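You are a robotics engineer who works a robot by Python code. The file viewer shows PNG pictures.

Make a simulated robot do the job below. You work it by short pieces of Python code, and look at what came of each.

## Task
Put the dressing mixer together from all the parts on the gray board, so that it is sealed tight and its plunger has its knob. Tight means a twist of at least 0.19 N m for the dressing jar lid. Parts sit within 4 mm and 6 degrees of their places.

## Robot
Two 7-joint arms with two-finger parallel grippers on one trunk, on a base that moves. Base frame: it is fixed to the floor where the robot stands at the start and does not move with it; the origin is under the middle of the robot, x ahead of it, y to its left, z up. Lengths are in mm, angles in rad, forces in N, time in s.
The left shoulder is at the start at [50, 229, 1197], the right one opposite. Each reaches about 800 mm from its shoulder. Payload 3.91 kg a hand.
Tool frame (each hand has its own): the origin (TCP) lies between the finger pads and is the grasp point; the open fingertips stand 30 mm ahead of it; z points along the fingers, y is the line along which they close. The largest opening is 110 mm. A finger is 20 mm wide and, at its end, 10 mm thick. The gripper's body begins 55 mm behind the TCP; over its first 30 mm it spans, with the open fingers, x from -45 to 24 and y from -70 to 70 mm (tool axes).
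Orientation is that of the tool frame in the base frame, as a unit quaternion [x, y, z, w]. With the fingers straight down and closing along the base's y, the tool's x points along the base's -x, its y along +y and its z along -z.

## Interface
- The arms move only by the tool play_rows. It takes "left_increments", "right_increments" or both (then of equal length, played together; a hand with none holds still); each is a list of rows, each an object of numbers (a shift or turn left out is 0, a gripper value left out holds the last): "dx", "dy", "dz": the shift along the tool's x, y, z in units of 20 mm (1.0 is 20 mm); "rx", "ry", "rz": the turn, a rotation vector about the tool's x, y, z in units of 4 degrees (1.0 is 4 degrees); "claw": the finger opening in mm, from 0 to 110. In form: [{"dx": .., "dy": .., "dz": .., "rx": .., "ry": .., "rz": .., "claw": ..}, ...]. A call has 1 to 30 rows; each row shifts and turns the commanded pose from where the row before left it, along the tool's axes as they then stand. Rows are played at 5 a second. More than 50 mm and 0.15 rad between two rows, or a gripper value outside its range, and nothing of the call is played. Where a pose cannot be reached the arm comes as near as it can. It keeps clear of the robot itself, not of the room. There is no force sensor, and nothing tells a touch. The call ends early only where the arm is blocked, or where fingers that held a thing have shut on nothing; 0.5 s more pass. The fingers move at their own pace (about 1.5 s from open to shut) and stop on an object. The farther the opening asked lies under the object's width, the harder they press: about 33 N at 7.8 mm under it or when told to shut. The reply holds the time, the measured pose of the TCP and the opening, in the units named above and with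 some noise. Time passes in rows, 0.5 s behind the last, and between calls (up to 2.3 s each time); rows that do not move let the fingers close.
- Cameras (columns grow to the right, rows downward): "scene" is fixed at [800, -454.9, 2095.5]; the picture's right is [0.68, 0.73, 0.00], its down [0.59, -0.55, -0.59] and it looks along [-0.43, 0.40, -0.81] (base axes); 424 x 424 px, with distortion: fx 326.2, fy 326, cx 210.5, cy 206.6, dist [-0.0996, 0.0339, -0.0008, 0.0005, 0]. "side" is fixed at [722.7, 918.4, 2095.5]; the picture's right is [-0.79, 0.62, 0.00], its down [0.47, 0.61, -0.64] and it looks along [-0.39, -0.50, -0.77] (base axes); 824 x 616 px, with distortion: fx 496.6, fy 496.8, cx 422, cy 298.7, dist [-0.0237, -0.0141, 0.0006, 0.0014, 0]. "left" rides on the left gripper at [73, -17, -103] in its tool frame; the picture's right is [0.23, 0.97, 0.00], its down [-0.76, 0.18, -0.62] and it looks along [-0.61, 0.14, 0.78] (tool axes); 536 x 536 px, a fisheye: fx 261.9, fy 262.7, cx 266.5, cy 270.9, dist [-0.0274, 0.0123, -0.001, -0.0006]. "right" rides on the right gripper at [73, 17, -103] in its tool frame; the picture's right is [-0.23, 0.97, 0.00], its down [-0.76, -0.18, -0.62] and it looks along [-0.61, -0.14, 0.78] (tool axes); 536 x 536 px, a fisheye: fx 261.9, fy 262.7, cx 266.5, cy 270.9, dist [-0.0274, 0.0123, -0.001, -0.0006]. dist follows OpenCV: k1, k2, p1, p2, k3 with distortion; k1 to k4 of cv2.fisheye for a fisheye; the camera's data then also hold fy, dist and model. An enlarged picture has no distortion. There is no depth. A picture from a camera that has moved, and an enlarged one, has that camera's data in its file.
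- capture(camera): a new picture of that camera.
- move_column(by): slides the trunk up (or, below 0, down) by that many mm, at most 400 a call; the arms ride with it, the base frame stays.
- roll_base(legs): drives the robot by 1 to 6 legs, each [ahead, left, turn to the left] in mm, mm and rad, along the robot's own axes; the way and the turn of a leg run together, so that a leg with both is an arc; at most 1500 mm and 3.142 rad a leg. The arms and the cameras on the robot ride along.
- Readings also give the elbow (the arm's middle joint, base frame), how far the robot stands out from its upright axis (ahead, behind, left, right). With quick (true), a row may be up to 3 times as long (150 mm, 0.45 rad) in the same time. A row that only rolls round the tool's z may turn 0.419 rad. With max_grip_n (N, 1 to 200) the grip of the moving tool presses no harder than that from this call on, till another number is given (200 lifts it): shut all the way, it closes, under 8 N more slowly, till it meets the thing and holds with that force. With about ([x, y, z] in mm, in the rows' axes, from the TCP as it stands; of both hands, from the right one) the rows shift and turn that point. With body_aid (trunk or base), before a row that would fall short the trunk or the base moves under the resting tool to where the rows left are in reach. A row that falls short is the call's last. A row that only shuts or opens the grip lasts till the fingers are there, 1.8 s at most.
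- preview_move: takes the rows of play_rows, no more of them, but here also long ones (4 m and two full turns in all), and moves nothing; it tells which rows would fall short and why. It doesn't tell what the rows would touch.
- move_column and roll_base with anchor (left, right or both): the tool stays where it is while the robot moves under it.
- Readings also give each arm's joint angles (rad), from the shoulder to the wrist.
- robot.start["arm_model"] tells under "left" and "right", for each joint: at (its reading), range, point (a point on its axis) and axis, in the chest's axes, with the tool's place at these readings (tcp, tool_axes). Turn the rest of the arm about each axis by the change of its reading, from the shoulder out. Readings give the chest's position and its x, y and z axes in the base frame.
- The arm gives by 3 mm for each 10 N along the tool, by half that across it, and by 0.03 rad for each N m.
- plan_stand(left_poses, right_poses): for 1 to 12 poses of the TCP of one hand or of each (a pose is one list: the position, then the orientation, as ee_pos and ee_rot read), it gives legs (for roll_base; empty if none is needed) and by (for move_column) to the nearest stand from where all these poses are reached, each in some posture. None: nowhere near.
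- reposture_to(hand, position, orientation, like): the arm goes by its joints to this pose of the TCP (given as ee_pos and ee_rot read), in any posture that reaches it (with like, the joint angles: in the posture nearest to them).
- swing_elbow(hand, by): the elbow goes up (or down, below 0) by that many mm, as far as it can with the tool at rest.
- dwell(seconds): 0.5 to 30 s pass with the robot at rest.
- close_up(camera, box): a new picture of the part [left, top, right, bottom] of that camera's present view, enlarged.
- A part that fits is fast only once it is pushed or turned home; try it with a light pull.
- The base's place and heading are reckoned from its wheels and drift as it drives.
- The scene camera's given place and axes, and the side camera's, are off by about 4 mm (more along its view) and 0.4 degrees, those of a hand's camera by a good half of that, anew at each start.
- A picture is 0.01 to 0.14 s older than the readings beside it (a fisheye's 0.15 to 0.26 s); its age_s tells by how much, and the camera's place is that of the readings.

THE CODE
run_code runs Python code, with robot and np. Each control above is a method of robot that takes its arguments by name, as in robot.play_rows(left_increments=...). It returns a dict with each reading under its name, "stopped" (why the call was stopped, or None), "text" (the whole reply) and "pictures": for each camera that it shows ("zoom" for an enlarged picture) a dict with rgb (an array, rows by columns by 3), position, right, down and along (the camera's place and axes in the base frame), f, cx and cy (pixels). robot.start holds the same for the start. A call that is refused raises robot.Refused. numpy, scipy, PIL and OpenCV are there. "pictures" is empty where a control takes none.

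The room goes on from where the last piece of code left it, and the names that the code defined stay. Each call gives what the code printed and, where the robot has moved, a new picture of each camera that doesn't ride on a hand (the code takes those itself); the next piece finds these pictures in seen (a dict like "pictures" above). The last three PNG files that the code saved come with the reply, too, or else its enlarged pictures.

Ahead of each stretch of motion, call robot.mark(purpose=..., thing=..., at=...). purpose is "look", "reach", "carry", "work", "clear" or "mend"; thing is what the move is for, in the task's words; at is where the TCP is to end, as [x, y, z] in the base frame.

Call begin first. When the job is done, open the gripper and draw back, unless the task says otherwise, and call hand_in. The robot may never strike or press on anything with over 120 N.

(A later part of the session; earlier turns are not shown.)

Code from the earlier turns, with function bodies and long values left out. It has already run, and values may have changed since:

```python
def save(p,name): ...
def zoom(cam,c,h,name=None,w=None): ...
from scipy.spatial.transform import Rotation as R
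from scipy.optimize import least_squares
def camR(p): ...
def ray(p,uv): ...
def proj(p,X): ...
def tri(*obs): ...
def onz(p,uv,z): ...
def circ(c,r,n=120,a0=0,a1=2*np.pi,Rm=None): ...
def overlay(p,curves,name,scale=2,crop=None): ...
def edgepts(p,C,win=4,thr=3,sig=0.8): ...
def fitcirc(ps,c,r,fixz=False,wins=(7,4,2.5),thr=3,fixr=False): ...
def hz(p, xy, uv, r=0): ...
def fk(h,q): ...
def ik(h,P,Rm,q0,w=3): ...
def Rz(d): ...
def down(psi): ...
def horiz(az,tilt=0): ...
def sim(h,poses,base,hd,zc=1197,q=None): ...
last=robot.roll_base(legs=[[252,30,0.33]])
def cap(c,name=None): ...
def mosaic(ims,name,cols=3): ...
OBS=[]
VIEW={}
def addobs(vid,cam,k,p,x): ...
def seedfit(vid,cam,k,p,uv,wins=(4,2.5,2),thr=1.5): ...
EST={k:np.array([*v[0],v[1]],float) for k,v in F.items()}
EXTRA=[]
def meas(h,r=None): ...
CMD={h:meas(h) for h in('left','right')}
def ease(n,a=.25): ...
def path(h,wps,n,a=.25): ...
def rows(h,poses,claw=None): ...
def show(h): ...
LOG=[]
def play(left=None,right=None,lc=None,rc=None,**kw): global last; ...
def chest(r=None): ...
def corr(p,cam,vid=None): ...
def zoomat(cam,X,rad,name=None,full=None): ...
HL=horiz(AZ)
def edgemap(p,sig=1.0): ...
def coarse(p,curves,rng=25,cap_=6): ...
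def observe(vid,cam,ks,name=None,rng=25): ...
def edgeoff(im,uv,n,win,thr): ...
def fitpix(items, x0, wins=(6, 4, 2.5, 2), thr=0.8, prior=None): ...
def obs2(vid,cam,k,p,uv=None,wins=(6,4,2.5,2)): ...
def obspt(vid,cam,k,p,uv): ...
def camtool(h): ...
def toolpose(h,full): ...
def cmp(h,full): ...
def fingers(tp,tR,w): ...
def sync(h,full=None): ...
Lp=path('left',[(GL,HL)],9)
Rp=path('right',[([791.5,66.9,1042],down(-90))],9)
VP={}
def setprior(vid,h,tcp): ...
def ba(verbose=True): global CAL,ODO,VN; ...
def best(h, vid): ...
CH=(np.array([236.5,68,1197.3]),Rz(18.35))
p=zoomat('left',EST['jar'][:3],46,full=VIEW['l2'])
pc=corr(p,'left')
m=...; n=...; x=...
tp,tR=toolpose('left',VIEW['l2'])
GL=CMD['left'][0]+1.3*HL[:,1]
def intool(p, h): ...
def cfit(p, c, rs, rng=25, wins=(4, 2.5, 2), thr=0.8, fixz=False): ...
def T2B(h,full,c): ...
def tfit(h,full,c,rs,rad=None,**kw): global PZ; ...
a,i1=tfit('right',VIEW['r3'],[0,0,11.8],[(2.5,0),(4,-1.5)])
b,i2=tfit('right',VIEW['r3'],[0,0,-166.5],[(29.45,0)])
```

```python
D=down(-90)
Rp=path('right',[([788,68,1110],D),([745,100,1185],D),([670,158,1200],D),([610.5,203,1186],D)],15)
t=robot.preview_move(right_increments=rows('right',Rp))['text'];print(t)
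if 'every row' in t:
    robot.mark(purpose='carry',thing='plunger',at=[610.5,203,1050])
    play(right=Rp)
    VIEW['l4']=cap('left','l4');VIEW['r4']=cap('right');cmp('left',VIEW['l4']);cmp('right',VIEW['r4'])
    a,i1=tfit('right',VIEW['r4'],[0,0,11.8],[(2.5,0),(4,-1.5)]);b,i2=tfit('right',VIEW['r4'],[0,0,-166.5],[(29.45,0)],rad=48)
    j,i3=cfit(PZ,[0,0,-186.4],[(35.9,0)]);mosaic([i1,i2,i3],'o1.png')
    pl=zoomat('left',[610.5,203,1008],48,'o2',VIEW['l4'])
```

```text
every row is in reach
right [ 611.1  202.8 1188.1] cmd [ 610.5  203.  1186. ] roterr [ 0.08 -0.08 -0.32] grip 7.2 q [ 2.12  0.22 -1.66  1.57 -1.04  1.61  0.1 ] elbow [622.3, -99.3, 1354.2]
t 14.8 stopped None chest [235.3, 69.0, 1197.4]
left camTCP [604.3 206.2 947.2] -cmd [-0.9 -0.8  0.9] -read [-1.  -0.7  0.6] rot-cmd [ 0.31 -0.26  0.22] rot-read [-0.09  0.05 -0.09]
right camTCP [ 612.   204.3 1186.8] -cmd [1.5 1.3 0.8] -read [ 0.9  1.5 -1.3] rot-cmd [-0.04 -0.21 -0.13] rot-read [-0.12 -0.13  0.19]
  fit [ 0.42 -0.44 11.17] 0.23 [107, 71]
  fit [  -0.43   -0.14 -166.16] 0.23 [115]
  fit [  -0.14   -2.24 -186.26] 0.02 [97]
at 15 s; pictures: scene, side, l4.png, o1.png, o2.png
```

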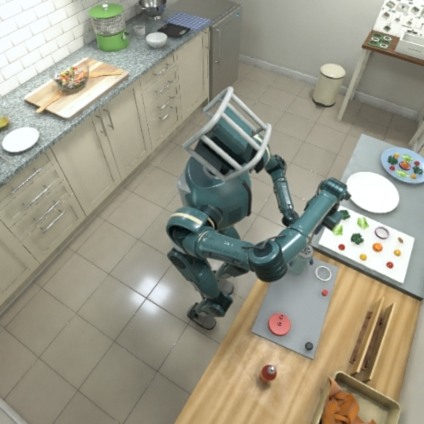

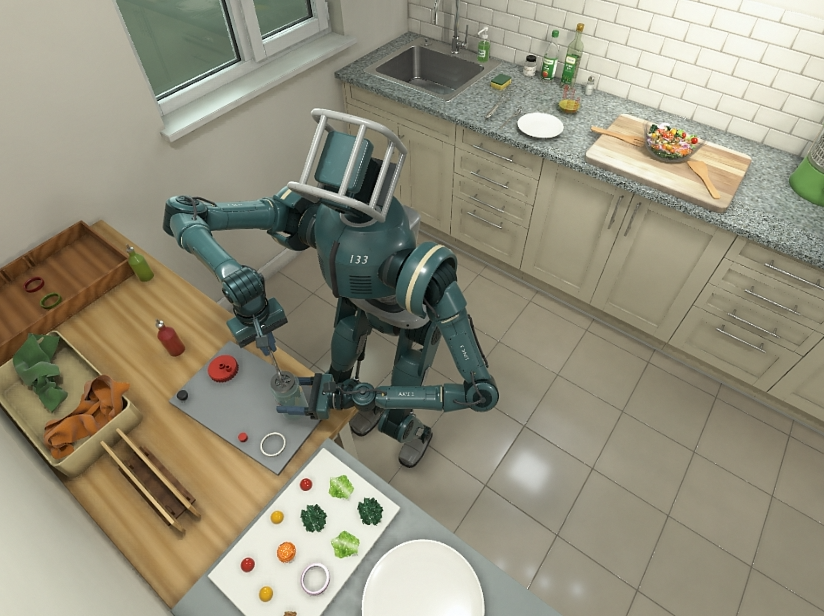

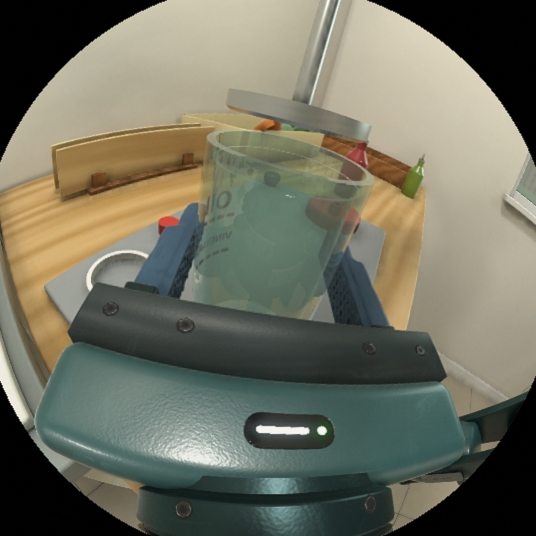

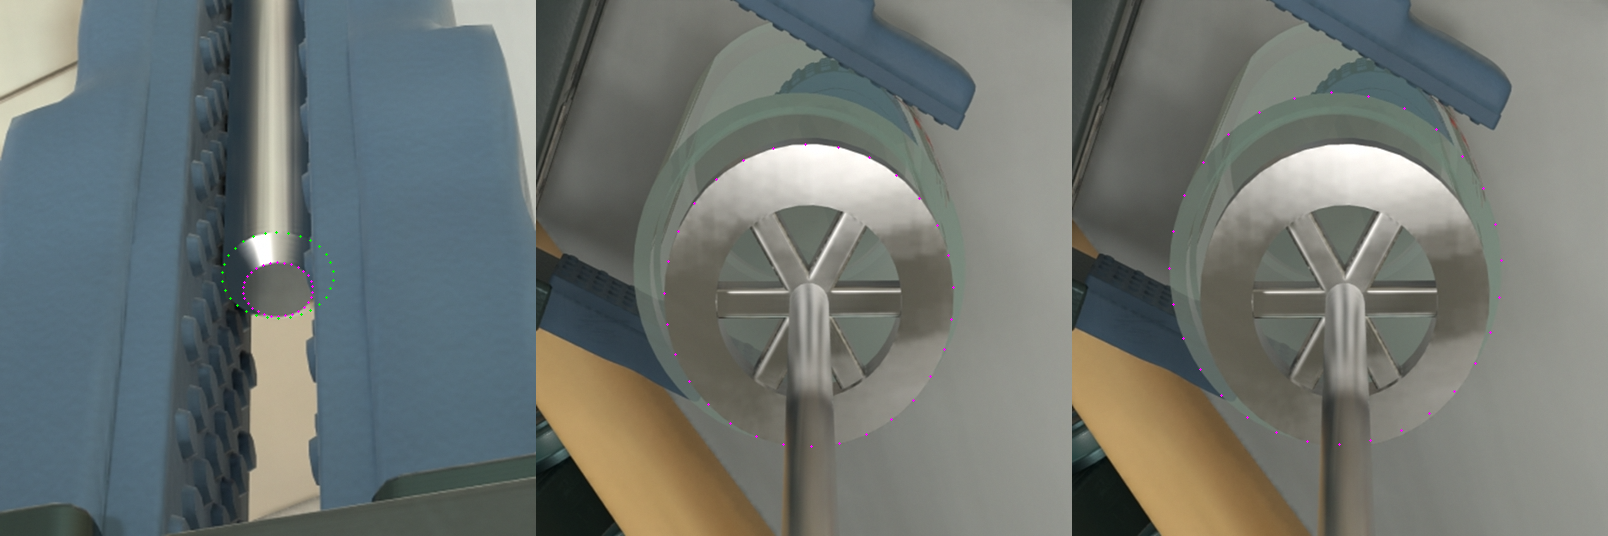

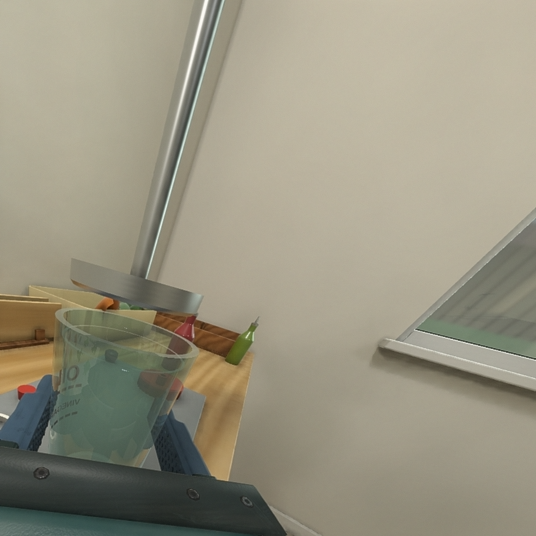

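```python
JX=np.array([608.6,202.7])
Rp=[(np.array([*JX,z]),D) for z in(1183,1179,1173,1166,1156,1140,1120,1100,1080,1064,1054,1050,1049)]
play(right=Rp)
VIEW['l5']=cap('left');VIEW['r5']=cap('right');cmp('left',VIEW['l5']);cmp('right',VIEW['r5'])
a,i1=tfit('right',VIEW['r5'],[0,0,11.8],[(2.5,0),(4,-1.5)]);b,i2=tfit('right',VIEW['r5'],[0,0,-166.5],[(29.45,0)],rad=48)
j,i3=tfit('right',VIEW['r5'],[0,0,-49.4],[(35.9,0),(32.4,0)]);mosaic([i1,i2,i3],'o1.png')
zoomat('side',[609,209,930],90,'o2');
```

```text
right [ 608.6  201.2 1054.1] cmd [ 608.6  202.7 1049. ] roterr [ 0.08 -0.08 -0.32] grip 7.2 q [ 1.93  0.23 -1.82  1.74 -1.25  1.36  0.19] elbow [646.9, -91.0, 1301.8]
t 17.4 stopped None chest [235.5, 67.9, 1197.1]
left camTCP [604.1 206.2 947.2] -cmd [-1.1 -0.8  0.9] -read [-1.1 -0.8  0.7] rot-cmd [ 0.3  -0.32  0.24] rot-read [-0.03 -0.03  0.01]
right camTCP [ 609.8  202.5 1053.5] -cmd [ 1.2 -0.2  4.5] -read [ 1.2  1.3 -0.6] rot-cmd [-0.08 -0.13 -0.26] rot-read [-0.16 -0.04  0.06]
  fit [ 0.29 -0.42 11.32] 0.23 [104, 72]
  fit [  -0.38   -0.14 -166.14] 0.24 [92]
  fit [ -0.75   0.41 -52.85] 0.28 [75, 77]
at 17 s; pictures: scene, side, o1.png, o2.png
```

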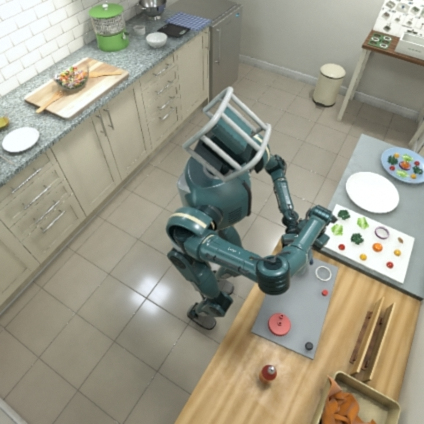

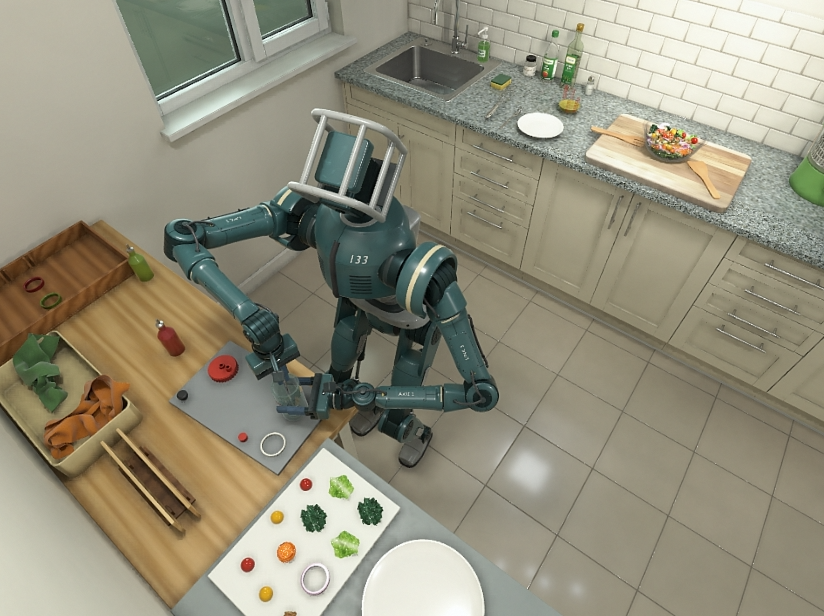

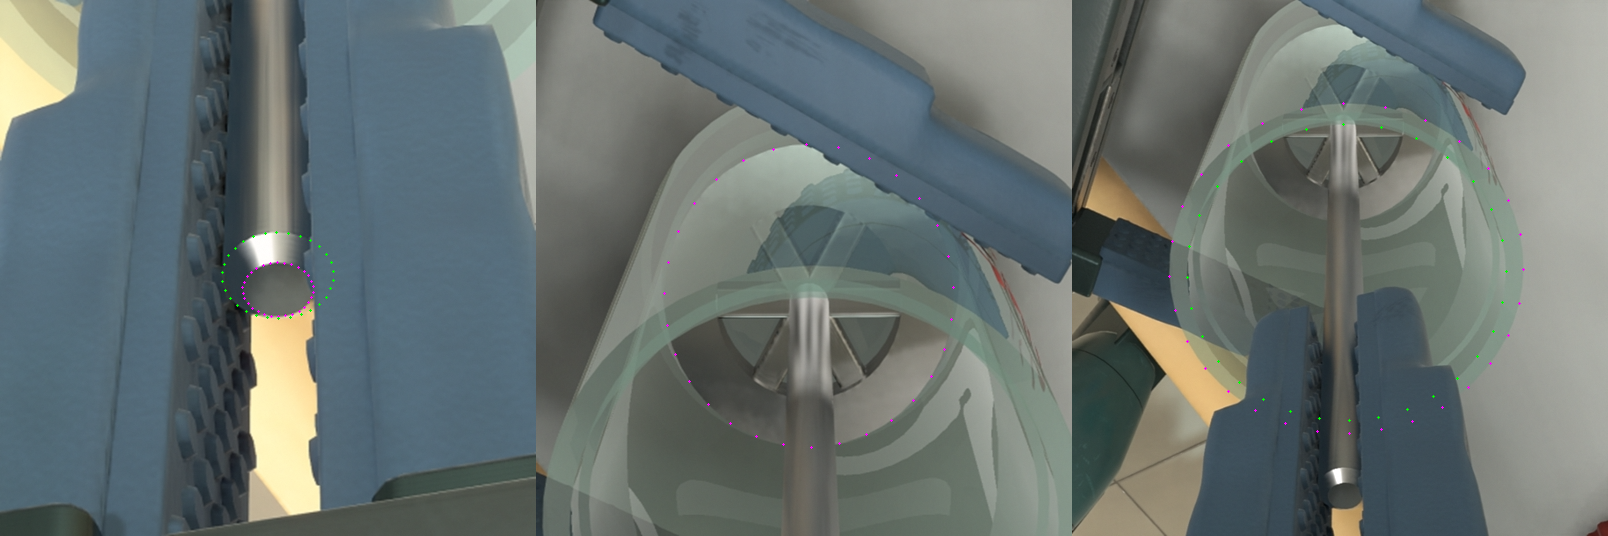

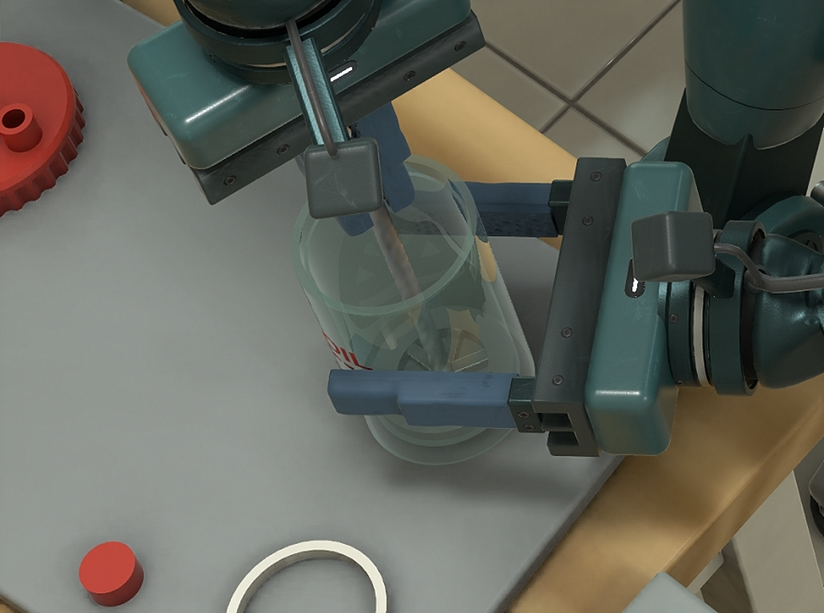

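```python
robot.mark(purpose='clear',thing='plunger',at=[*JX,1105])
play(right=[(np.array([*JX,1051.5]),D),(np.array([*JX,1052.]),D)],rc=40)
VIEW['r6']=cap('right');a,i1=tfit('right',VIEW['r6'],[0,0,11.8],[(2.5,0),(4,-1.5)]);j,i3=tfit('right',VIEW['r6'],[0,0,-52.4],[(35.9,0),(32.4,0)])
DR=down(-135)
Rp=path('right',[([612,208,1100],down(-92)),([660,238,1108],down(-112)),([704,260,1050],down(-133)),([705.2,260,925],DR)],16)
t=robot.preview_move(right_increments=rows('right',Rp))['text'];print(t)
if 'every row' in t:
    robot.mark(purpose='reach',thing='seal ring',at=[705.2,260,902])
    play(right=Rp,rc=80)
    VIEW['r7']=cap('right','r7');cmp('right',VIEW['r7'])
    b,i2=tfit('right',VIEW['r7'],[0,0,-47.2],[(31.95,0),(27.9,0)]);mosaic([i1,i3,i2],'o1.png')
    VIEW['l7']=cap('left','l7')
```

```text
right [ 609.3  202.1 1052.6] cmd [ 608.6  202.7 1052. ] roterr [ 0.    0.   -0.32] grip 40.3 q [ 1.93  0.23 -1.82  1.74 -1.25  1.36  0.19] elbow [646.9, -91.0, 1301.8]
t 18.1 stopped None chest [235.8, 68.2, 1196.8]
  fit [ 0.58 -0.3  13.54] 0.24 [119, 105]
  fit [ -0.36   0.3  -50.86] 0.25 [92, 87]
every row is in reach
right [705.7 257.8 927.6] cmd [705.2 260.  925. ] roterr [ 0.34 -0.23 -0.33] grip 80.1 q [ 1.67 -0.   -2.02  1.17 -1.28  1.2   0.63] elbow [645.6, -19.4, 1220.2]
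t 21.6 stopped None chest [235.8, 68.1, 1197.4]
right camTCP [707.1 259.5 926.2] -cmd [ 1.9 -0.5  1.2] -read [ 1.4  1.7 -1.4] rot-cmd [ 0.41  0.01 -0.31] rot-read [0.06 0.24 0.03]
  fit [  1.22  -1.84 -49.66] 0.24 [120, 120]
at 22 s; pictures: scene, side, r7.png, o1.png, l7.png
```

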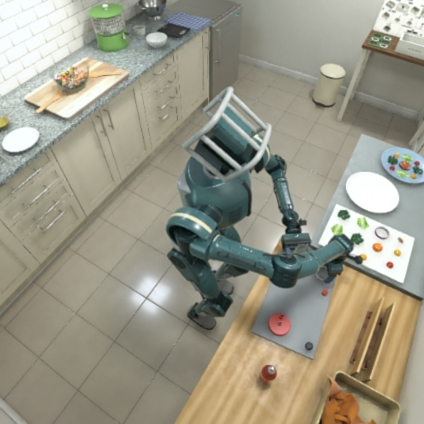

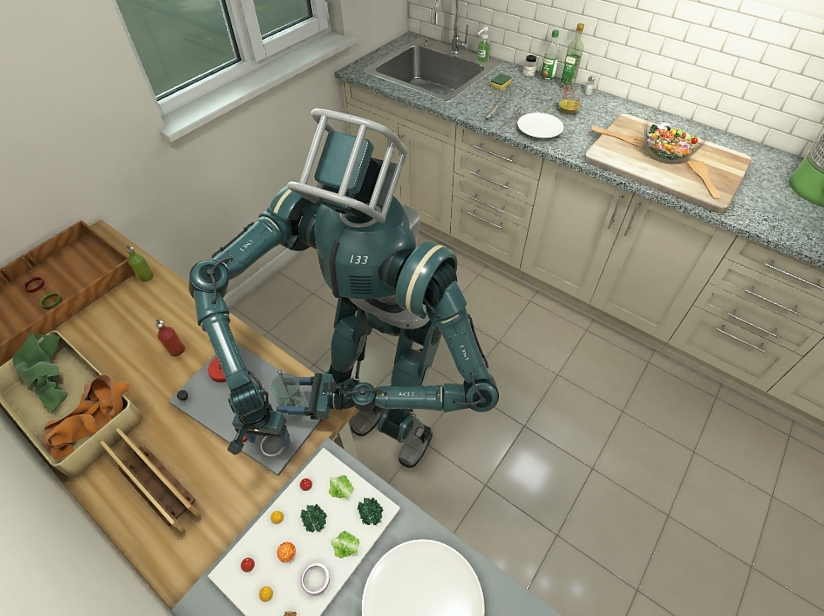

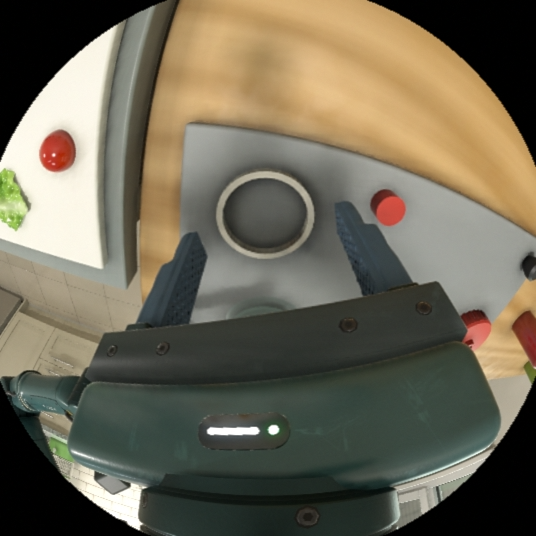

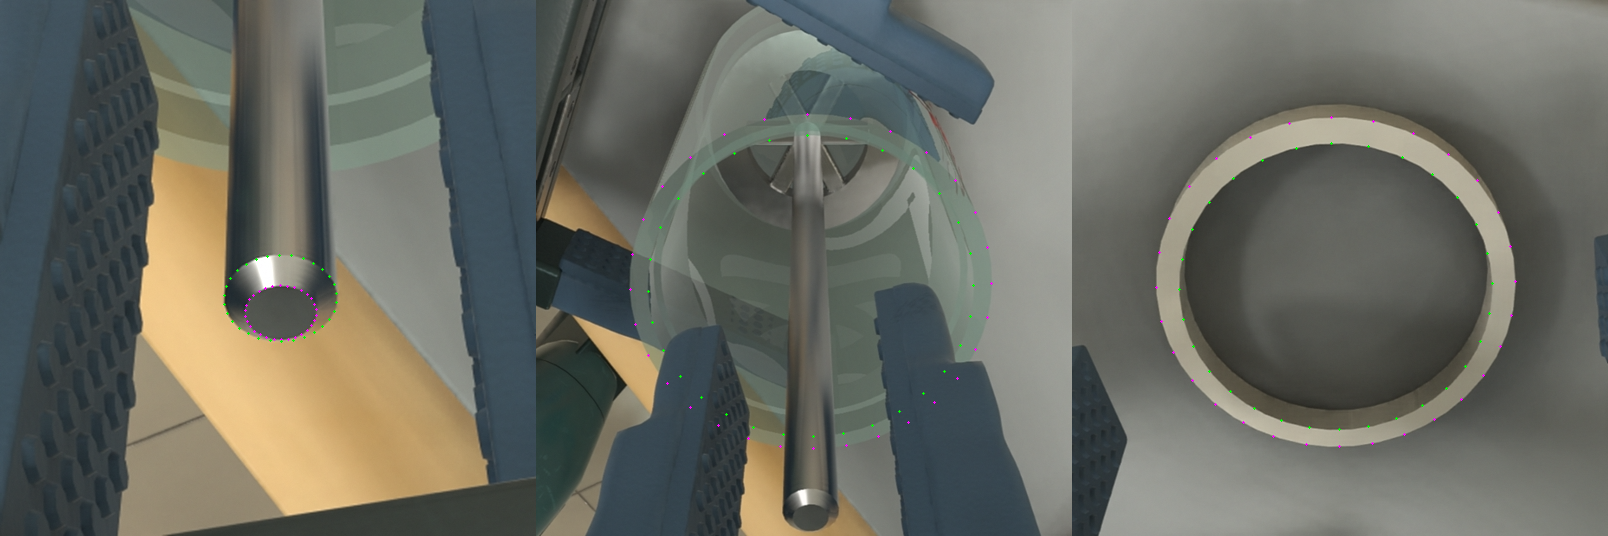

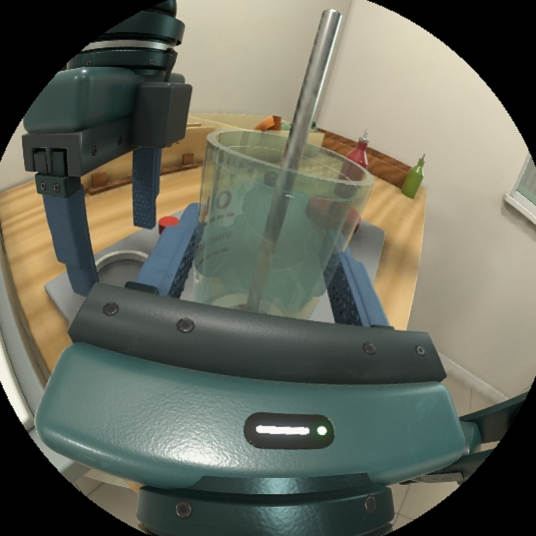

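```python
def tilt(Rm,rx,ry,rz=0): return R.from_rotvec(np.radians([rx,ry,rz])).as_matrix()@Rm
observe('r7','right',['ring','cap'],'o3.png',rng=30)
DRc=tilt(DR,-.35,.05)
play(right=path('right',[([703.4,260.5,900.8],DRc)],4),rc=74)
VIEW['r8']=cap('right');cmp('right',VIEW['r8'])
b,i2=tfit('right',VIEW['r8'],[0,0,-25.5],[(31.95,0),(27.9,0)],rad=50)
overlay(PZ,[circ(b,31.95,30),circ(b-[0,0,8],31.95,30)]+fingers(np.zeros(3),np.diag([-1.,1,-1]),last['right_grip_width']),'o1.png',2);
zoomat('side',[704.5,266.7,872],55,'o2');
```

```text
r7 ring [-3.  0.] (array([704.33, 259.15, 877.79,  31.87]), 0.01, [120])
r7 cap [-9. -1.] (array([757.39, 194.05, 882.69,  10.97]), 0.0, [120])
right [702.9 260.8 902.1] cmd [703.4 260.5 900.8] roterr [ 0.09 -0.03 -0.33] grip 74.0 q [ 1.62 -0.03 -2.04  1.13 -1.31  1.18  0.63] elbow [640.7, -10.9, 1205.6]
t 22.7 stopped None chest [235.8, 68.1, 1197.4]
right camTCP [705.6 260.6 900.6] -cmd [ 2.2  0.1 -0.2] -read [ 2.7 -0.2 -1.5] rot-cmd [ 0.02 -0.13 -0.37] rot-read [-0.08 -0.09 -0.04]
  fit [  0.33  -0.53 -27.73] 0.25 [119, 120]
at 23 s; pictures: scene, side, o3.png, o1.png, o2.png
```

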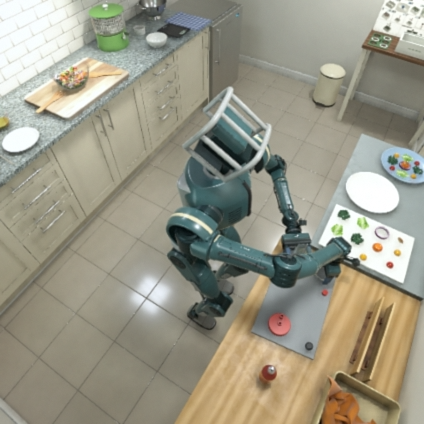

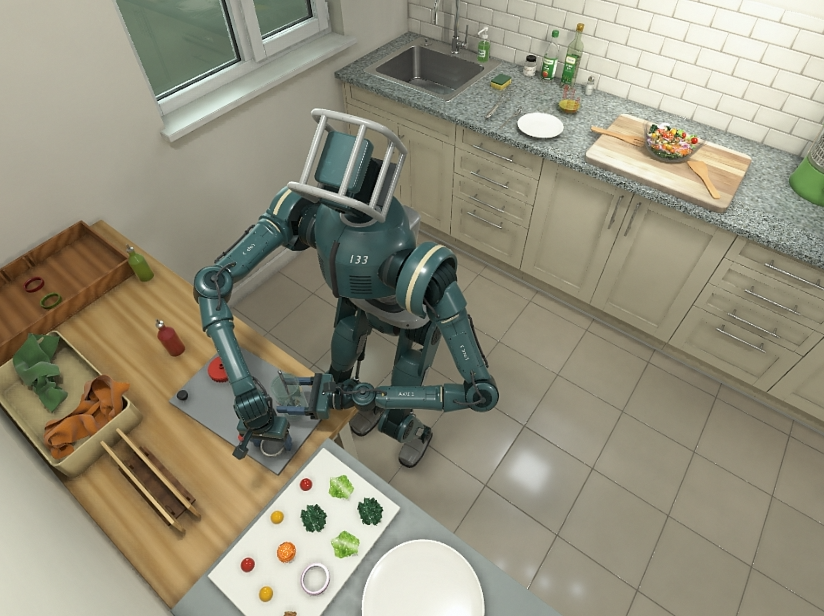

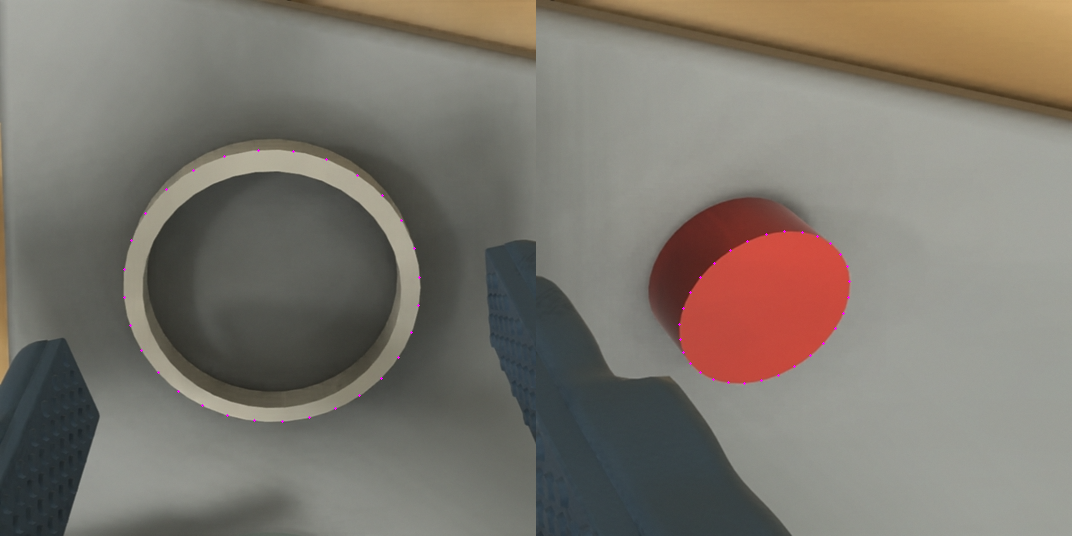

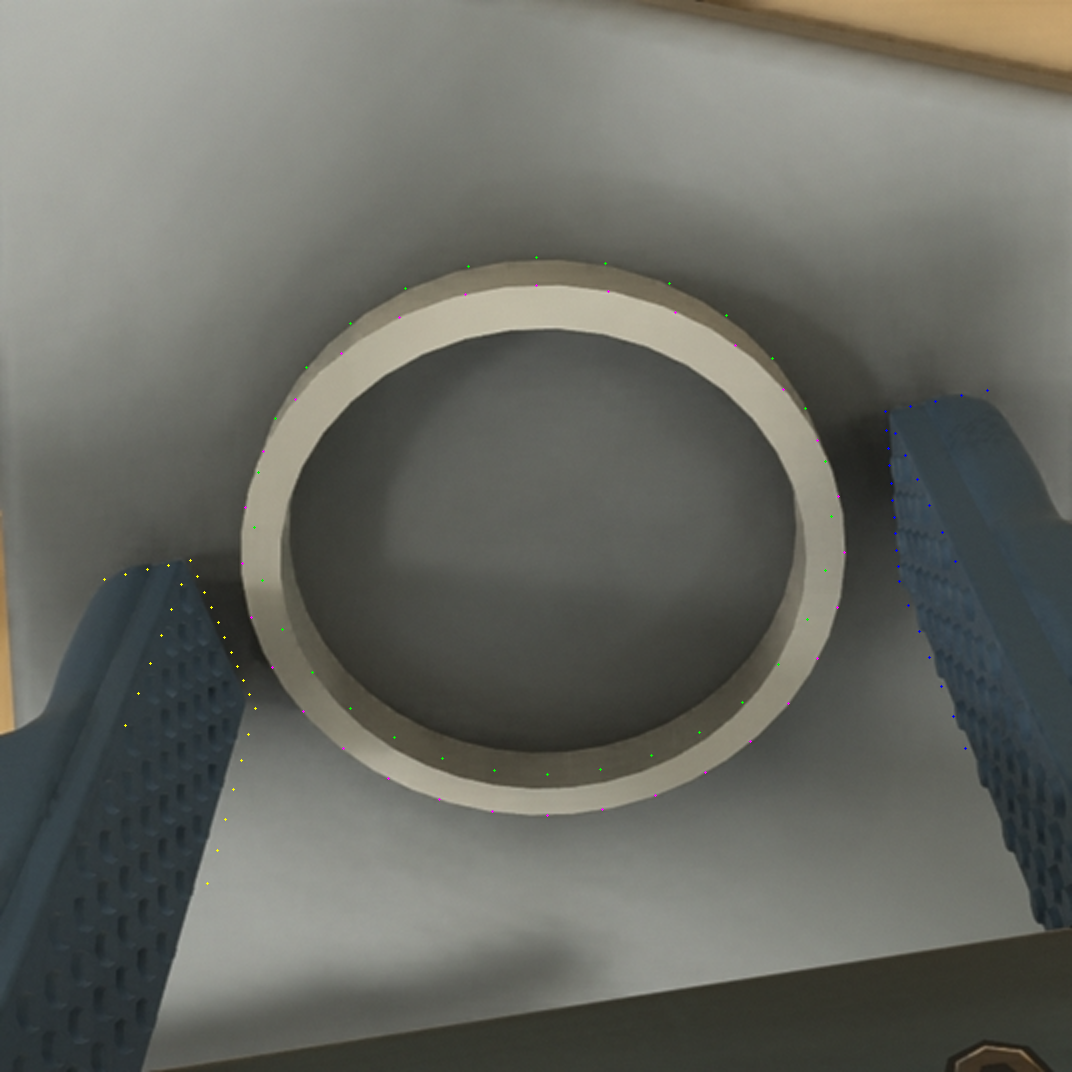

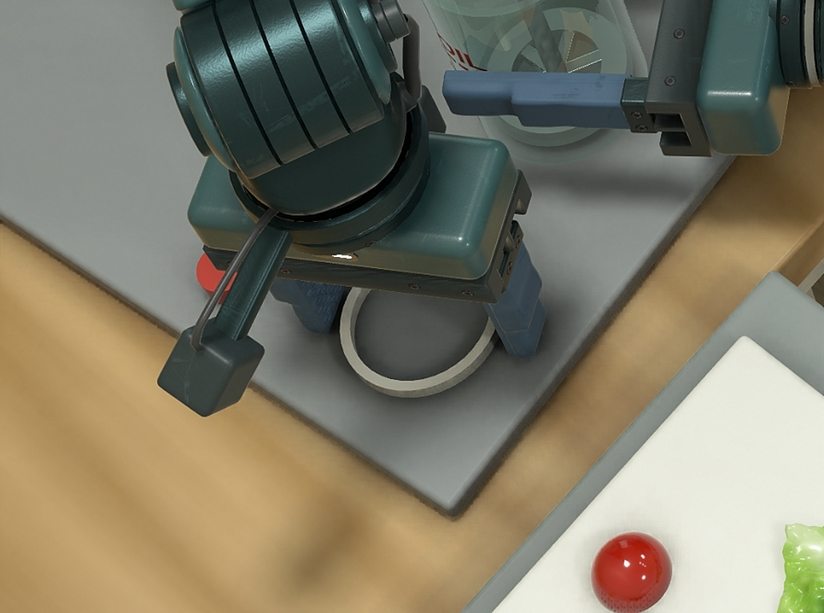

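```python
f=cap('right');cmp('right',f);print(f['age_s'],VIEW['r8']['age_s'])
b,i2=tfit('right',f,[0,0,-25.5],[(31.95,0),(27.9,0)],rad=50)
for c,r in LOG[1:]:
    print(c['right'][0].round(1),(CH[1]@fk('right',r['right_joint angles'])[0]+CH[0]-c['right'][0]).round(1),r['time_s'])
print(last['text'])
```

```text
right camTCP [705.6 260.6 900.6] -cmd [ 2.2  0.1 -0.2] -read [ 2.7 -0.2 -1.5] rot-cmd [ 0.02 -0.13 -0.37] rot-read [-0.08 -0.09 -0.04]
0.239 0.239
  fit [  0.32  -0.53 -27.73] 0.24 [119, 120]
[ 791.5   66.9 1042. ] [ 0.6 -2.1  2.4] 10.5
[ 790.5   66.5 1044. ] [ 0.6 -1.3  0.3] 11.3
[ 610.5  203.  1186. ] [ 1.9 -0.9  0.9] 14.8
[ 608.6  202.7 1049. ] [ 1.9 -1.4  5.1] 17.4
[ 608.6  202.7 1052. ] [ 1.9 -0.8  1.5] 18.1
[705.2 260.  925. ] [ 2.6 -1.5  2.7] 21.6
[703.4 260.5 900.8] [ 1.8 -0.9  1.3] 22.7
time_s: 22.7
left_ee_pos: [605.3, 206.9, 946.6]
left_ee_rot: [0.665, -0.242, 0.666, 0.237]
left_grip_width: 70.9
left_joint angles: [0.251, 0.723, -0.944, 2.044, -0.84, 0.012, -1.693]
left_elbow: [217.4, 505.5, 965.1]
right_ee_pos: [702.9, 260.8, 902.1]
right_ee_rot: [0.925, 0.38, -0.001, 0.002]
right_grip_width: 74.0
right_joint angles: [1.623, -0.028, -2.044, 1.129, -1.306, 1.175, 0.632]
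right_elbow: [640.7, -10.9, 1205.6]
right joints allow a turn about the tool's z of: [2.443, -3.665]
trunk travel left (down, up): [-417.0, 86.0]
robot x, y, heading: [237.5, 69.0, 0.318]
stands out: [603.0, 295.0, 493.0, 295.0]
chest position: [235.8, 68.1, 1197.4]
chest axes: [[0.9487, 0.3161, 0.0001], [-0.3161, 0.9487, 0.0], [-0.0001, -0.0001, 1.0]]
at 23 s; pictures: 127_zoom.png
```

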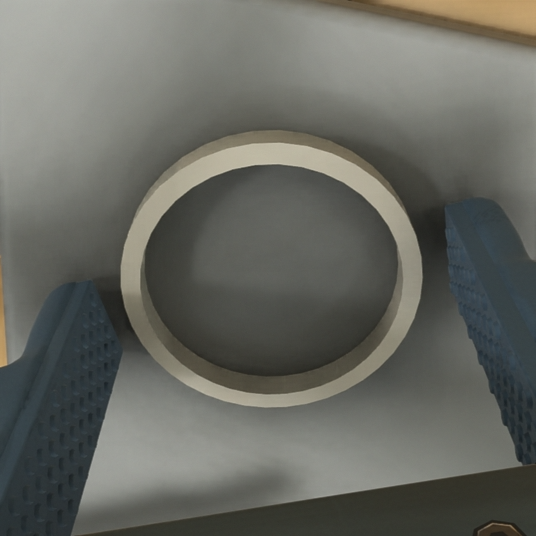

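```python
last=robot.dwell(seconds=0.5);LOG.append((dict(CMD),last));show('right')
VIEW['r9']=f=cap('right');cmp('right',f)
b,i2=tfit('right',f,[0,0,-25.5],[(31.95,0),(27.9,0)],rad=50)
def fkerr(h='right',r=None):
    r=r or last;return (CH[1]@fk(h,r[h+'_joint angles'])[0]+CH[0]-CMD[h][0]).round(1)
print(fkerr(),last['time_s'])
x,m,n=fitpix([(PZ,lambda y:circ([b[0],b[1],y[0]],31.95,60,np.radians(130),np.radians(230))),(PZ,lambda y:circ([b[0],b[1],y[0]],27.9,60,-.9,.9))],[b[2]-7.3],(4,2.5,2));print('ring height',b[2]-x,m,n)
observe('r9','right',['ring','cap'],'o3.png',rng=30)
```

```text
right [702.9 261.  902.1] cmd [703.4 260.5 900.8] roterr [ 0.24 -0.09 -0.33] grip 74.2 q [ 1.62 -0.03 -2.04  1.13 -1.31  1.18  0.63] elbow [640.7, -10.9, 1205.6]
right camTCP [705.5 260.8 900.6] -cmd [ 2.1  0.3 -0.2] -read [ 2.6 -0.2 -1.5] rot-cmd [ 0.08 -0.14 -0.35] rot-read [-0.17 -0.05 -0.02]
  fit [  0.17   0.4  -23.93] 0.24 [120, 120]
[ 1.8 -0.9  1.3] 23.2
ring height [7.1173032] 0.25 [60, 60]
r9 ring [-1. -3.] (array([705.19, 259.15, 877.79,  31.87]), 0.01, [120])
r9 cap [-3. -5.] (array([758.16, 193.74, 882.69,  10.99]), 0.01, [120])
at 23 s; pictures: scene, side, o3.png
```

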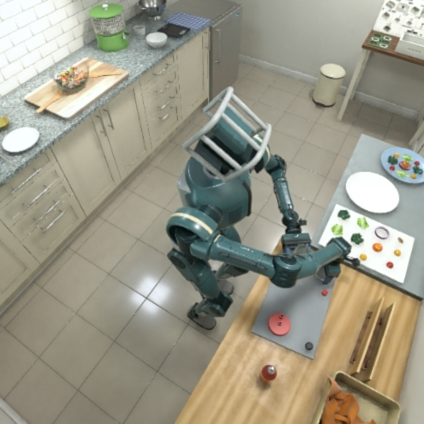

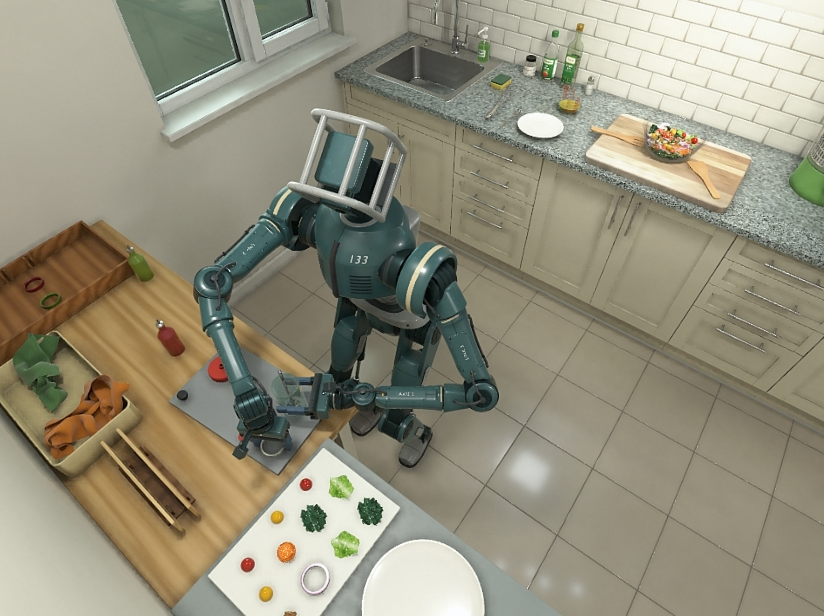

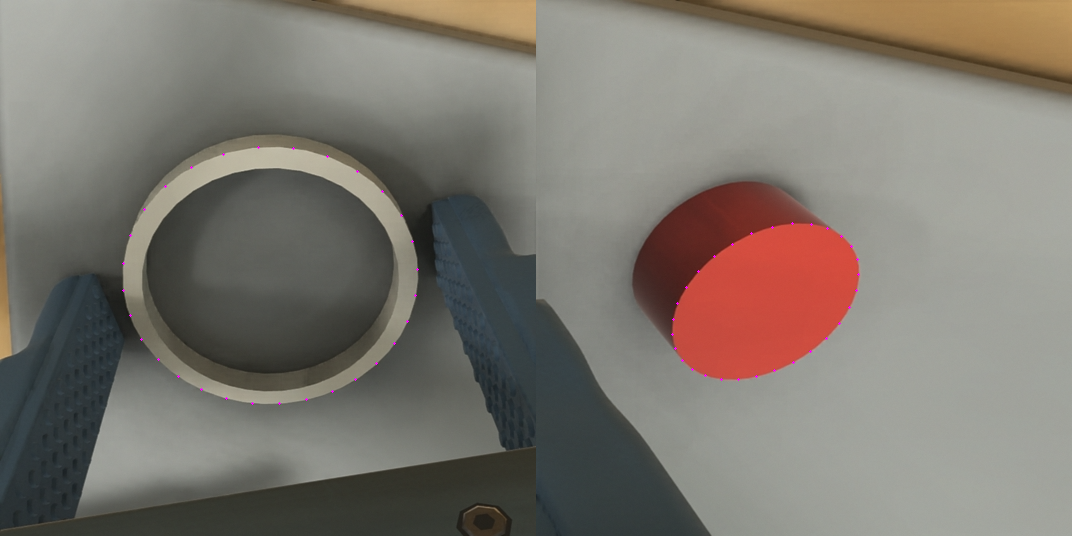

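```python
G=np.array([703.9,260.0,902.9])
play(right=[(G,DRc)]*4,rc={1:40},max_grip_n=14)
VIEW['r10']=f=cap('right');cmp('right',f);print(fkerr())
b,i2=tfit('right',f,[0,0,-26],[(31.95,0),(27.9,0)],rad=42)
overlay(PZ,[circ(b,31.95,30),circ(b-[0,0,7.1],31.95,30)]+fingers(np.zeros(3),np.diag([-1.,1,-1]),last['right_grip_width']),'o1.png',2);
```

```text
right [705.  258.9 903.2] cmd [703.9 260.  902.9] roterr [ 0.14 -0.14 -0.33] grip 62.9 q [ 1.63 -0.02 -2.04  1.13 -1.31  1.18  0.63] elbow [639.6, -12.8, 1206.0]
t 24.7 stopped None chest [235.8, 68.1, 1197.4]
right camTCP [706.  259.8 903.9] -cmd [ 2.1 -0.2  1. ] -read [1.  0.9 0.7] rot-cmd [ 0.05 -0.05 -0.26] rot-read [-0.09  0.08  0.07]
[ 2.4 -1.6  0.8]
  fit [  0.37  -0.32 -25.19] 0.24 [120, 117]
at 25 s; pictures: scene, side, o1.png
```

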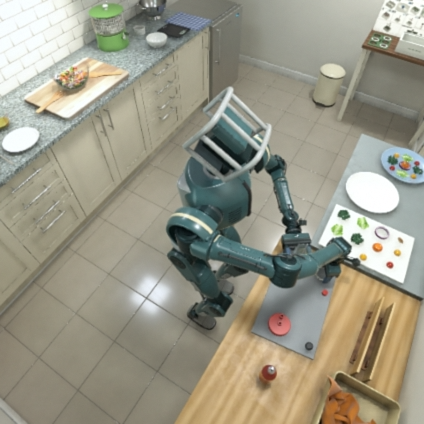

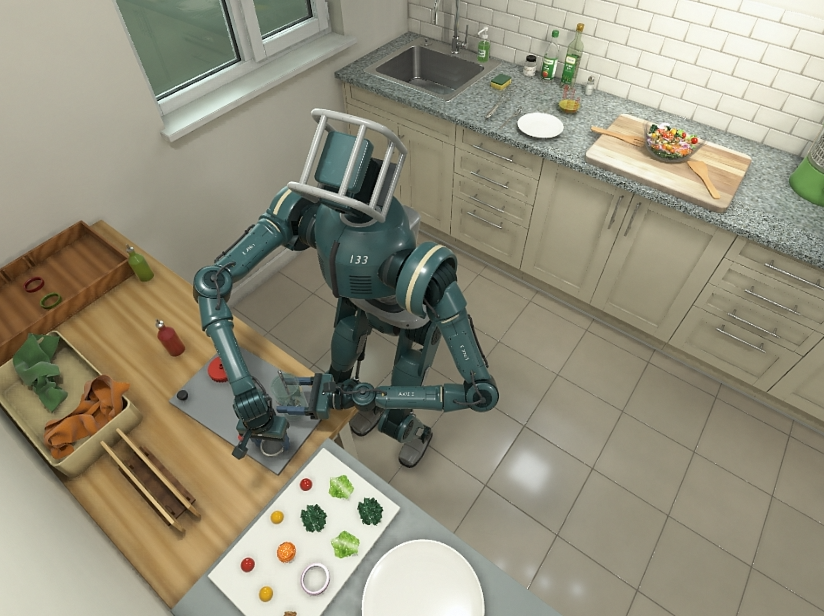

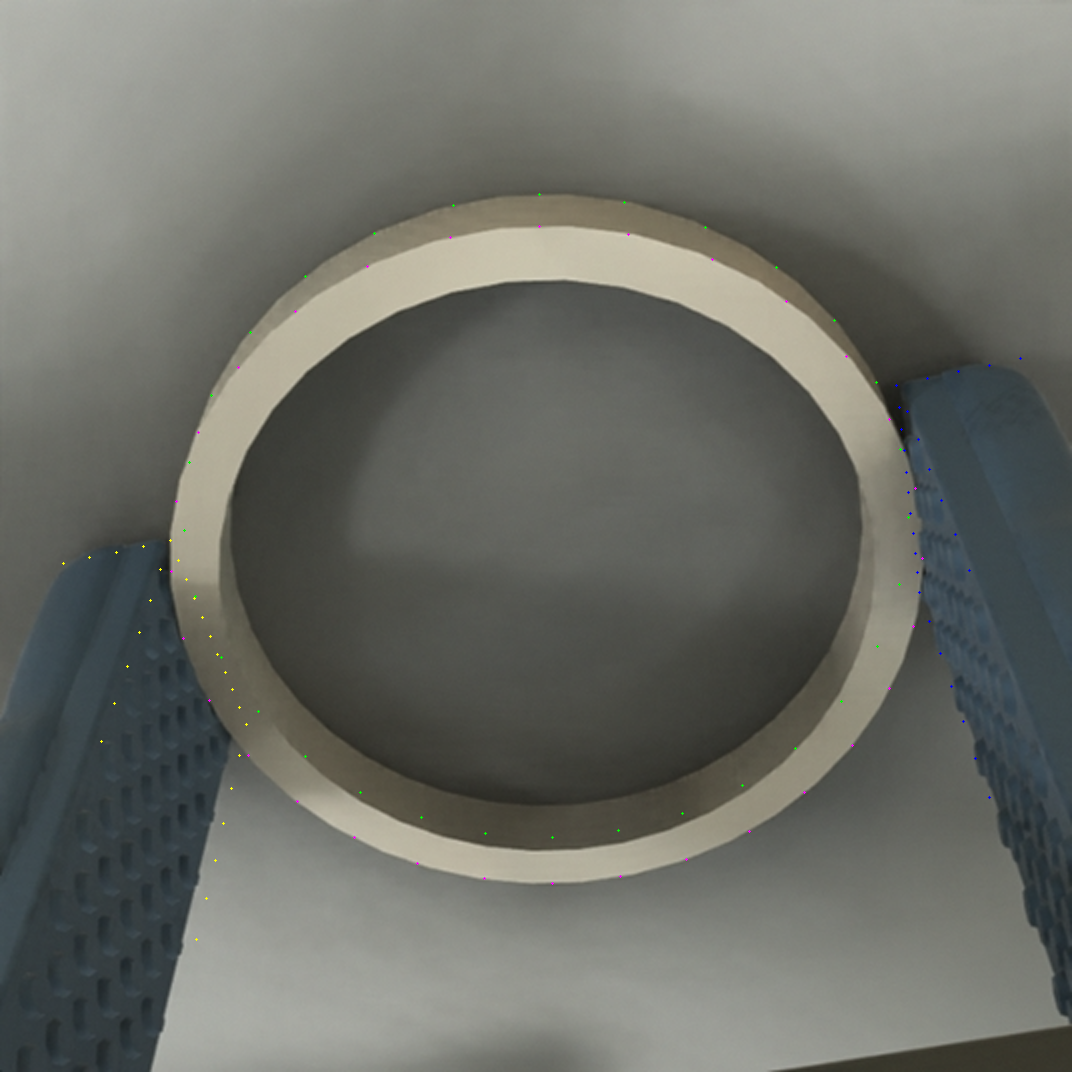

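```python
DJ=down(-65)
Rp=path('right',[([704,260,1020],down(-133)),([668,238,1108],down(-105)),([615,206,1114],down(-75)),([608.8,202.7,1090],down(-66)),([608.8,202.7,1039],DJ)],20)
Rp+=[Rp[-1]]*2
t=robot.preview_move(right_increments=rows('right',Rp))['text'];print(t)
print(np.array([[np.linalg.norm(p[:2]-JX),p[2]-32.3] for p,_ in Rp]).round().T)
if 'every row' in t:
    robot.mark(purpose='carry',thing='seal ring',at=[608.8,202.7,1030])
    play(right=Rp);print(fkerr())
    VIEW['r11']=f=cap('right');VIEW['l11']=cap('left','l11');cmp('right',f)
    b,i2=tfit('right',f,[0,0,-25.2],[(31.95,0),(27.9,0)],rad=46)
    j,i3=cfit(PZ,[0,0,-39.4],[(35.9,0,100,260),(32.4,0,130,230)],rng=15)
    mosaic([i2,i3],'o1.png')
    pl=robot.close_up(camera='left',box=[190,70,385,230])['pictures']['zoom'];pl['full']=VIEW['l11'];overlay(pl,[],'o2.png',2)
```

```text
every row is in reach
[[ 111.  111.  111.  111.  111.  111.  105.   94.   82.   69.   56.   41.   26.   13.    5.    0.    0.    0.    0.    0.    0.    0.]
 [ 875.  888.  909.  937.  968.  997. 1024. 1048. 1067. 1076. 1078. 1080. 1081. 1082. 1080. 1063. 1044. 1024. 1011. 1007. 1007. 1007.]]
right [ 608.1  201.2 1039.7] cmd [ 608.8  202.7 1039. ] roterr [ 0.06  0.1  -0.09] grip 62.9 q [ 1.87  0.24 -1.79  1.75 -1.3   1.38 -0.23] elbow [649.3, -93.7, 1284.2]
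t 29.2 stopped None chest [235.8, 68.2, 1196.8]
[ 0.3 -1.7  1.9]
right camTCP [ 609.5  202.5 1038.4] -cmd [ 0.7 -0.2 -0.6] -read [ 1.4  1.3 -1.3] rot-cmd [ 0.12  0.19 -0.09] rot-read [0.06 0.1  0.01]
  fit [  0.4   -0.38 -25.33] 0.25 [111, 111]
  fit [  0.22   1.33 -39.33] 0.24 [113, 99]
at 29 s; pictures: scene, side, l11.png, o1.png, o2.png
```

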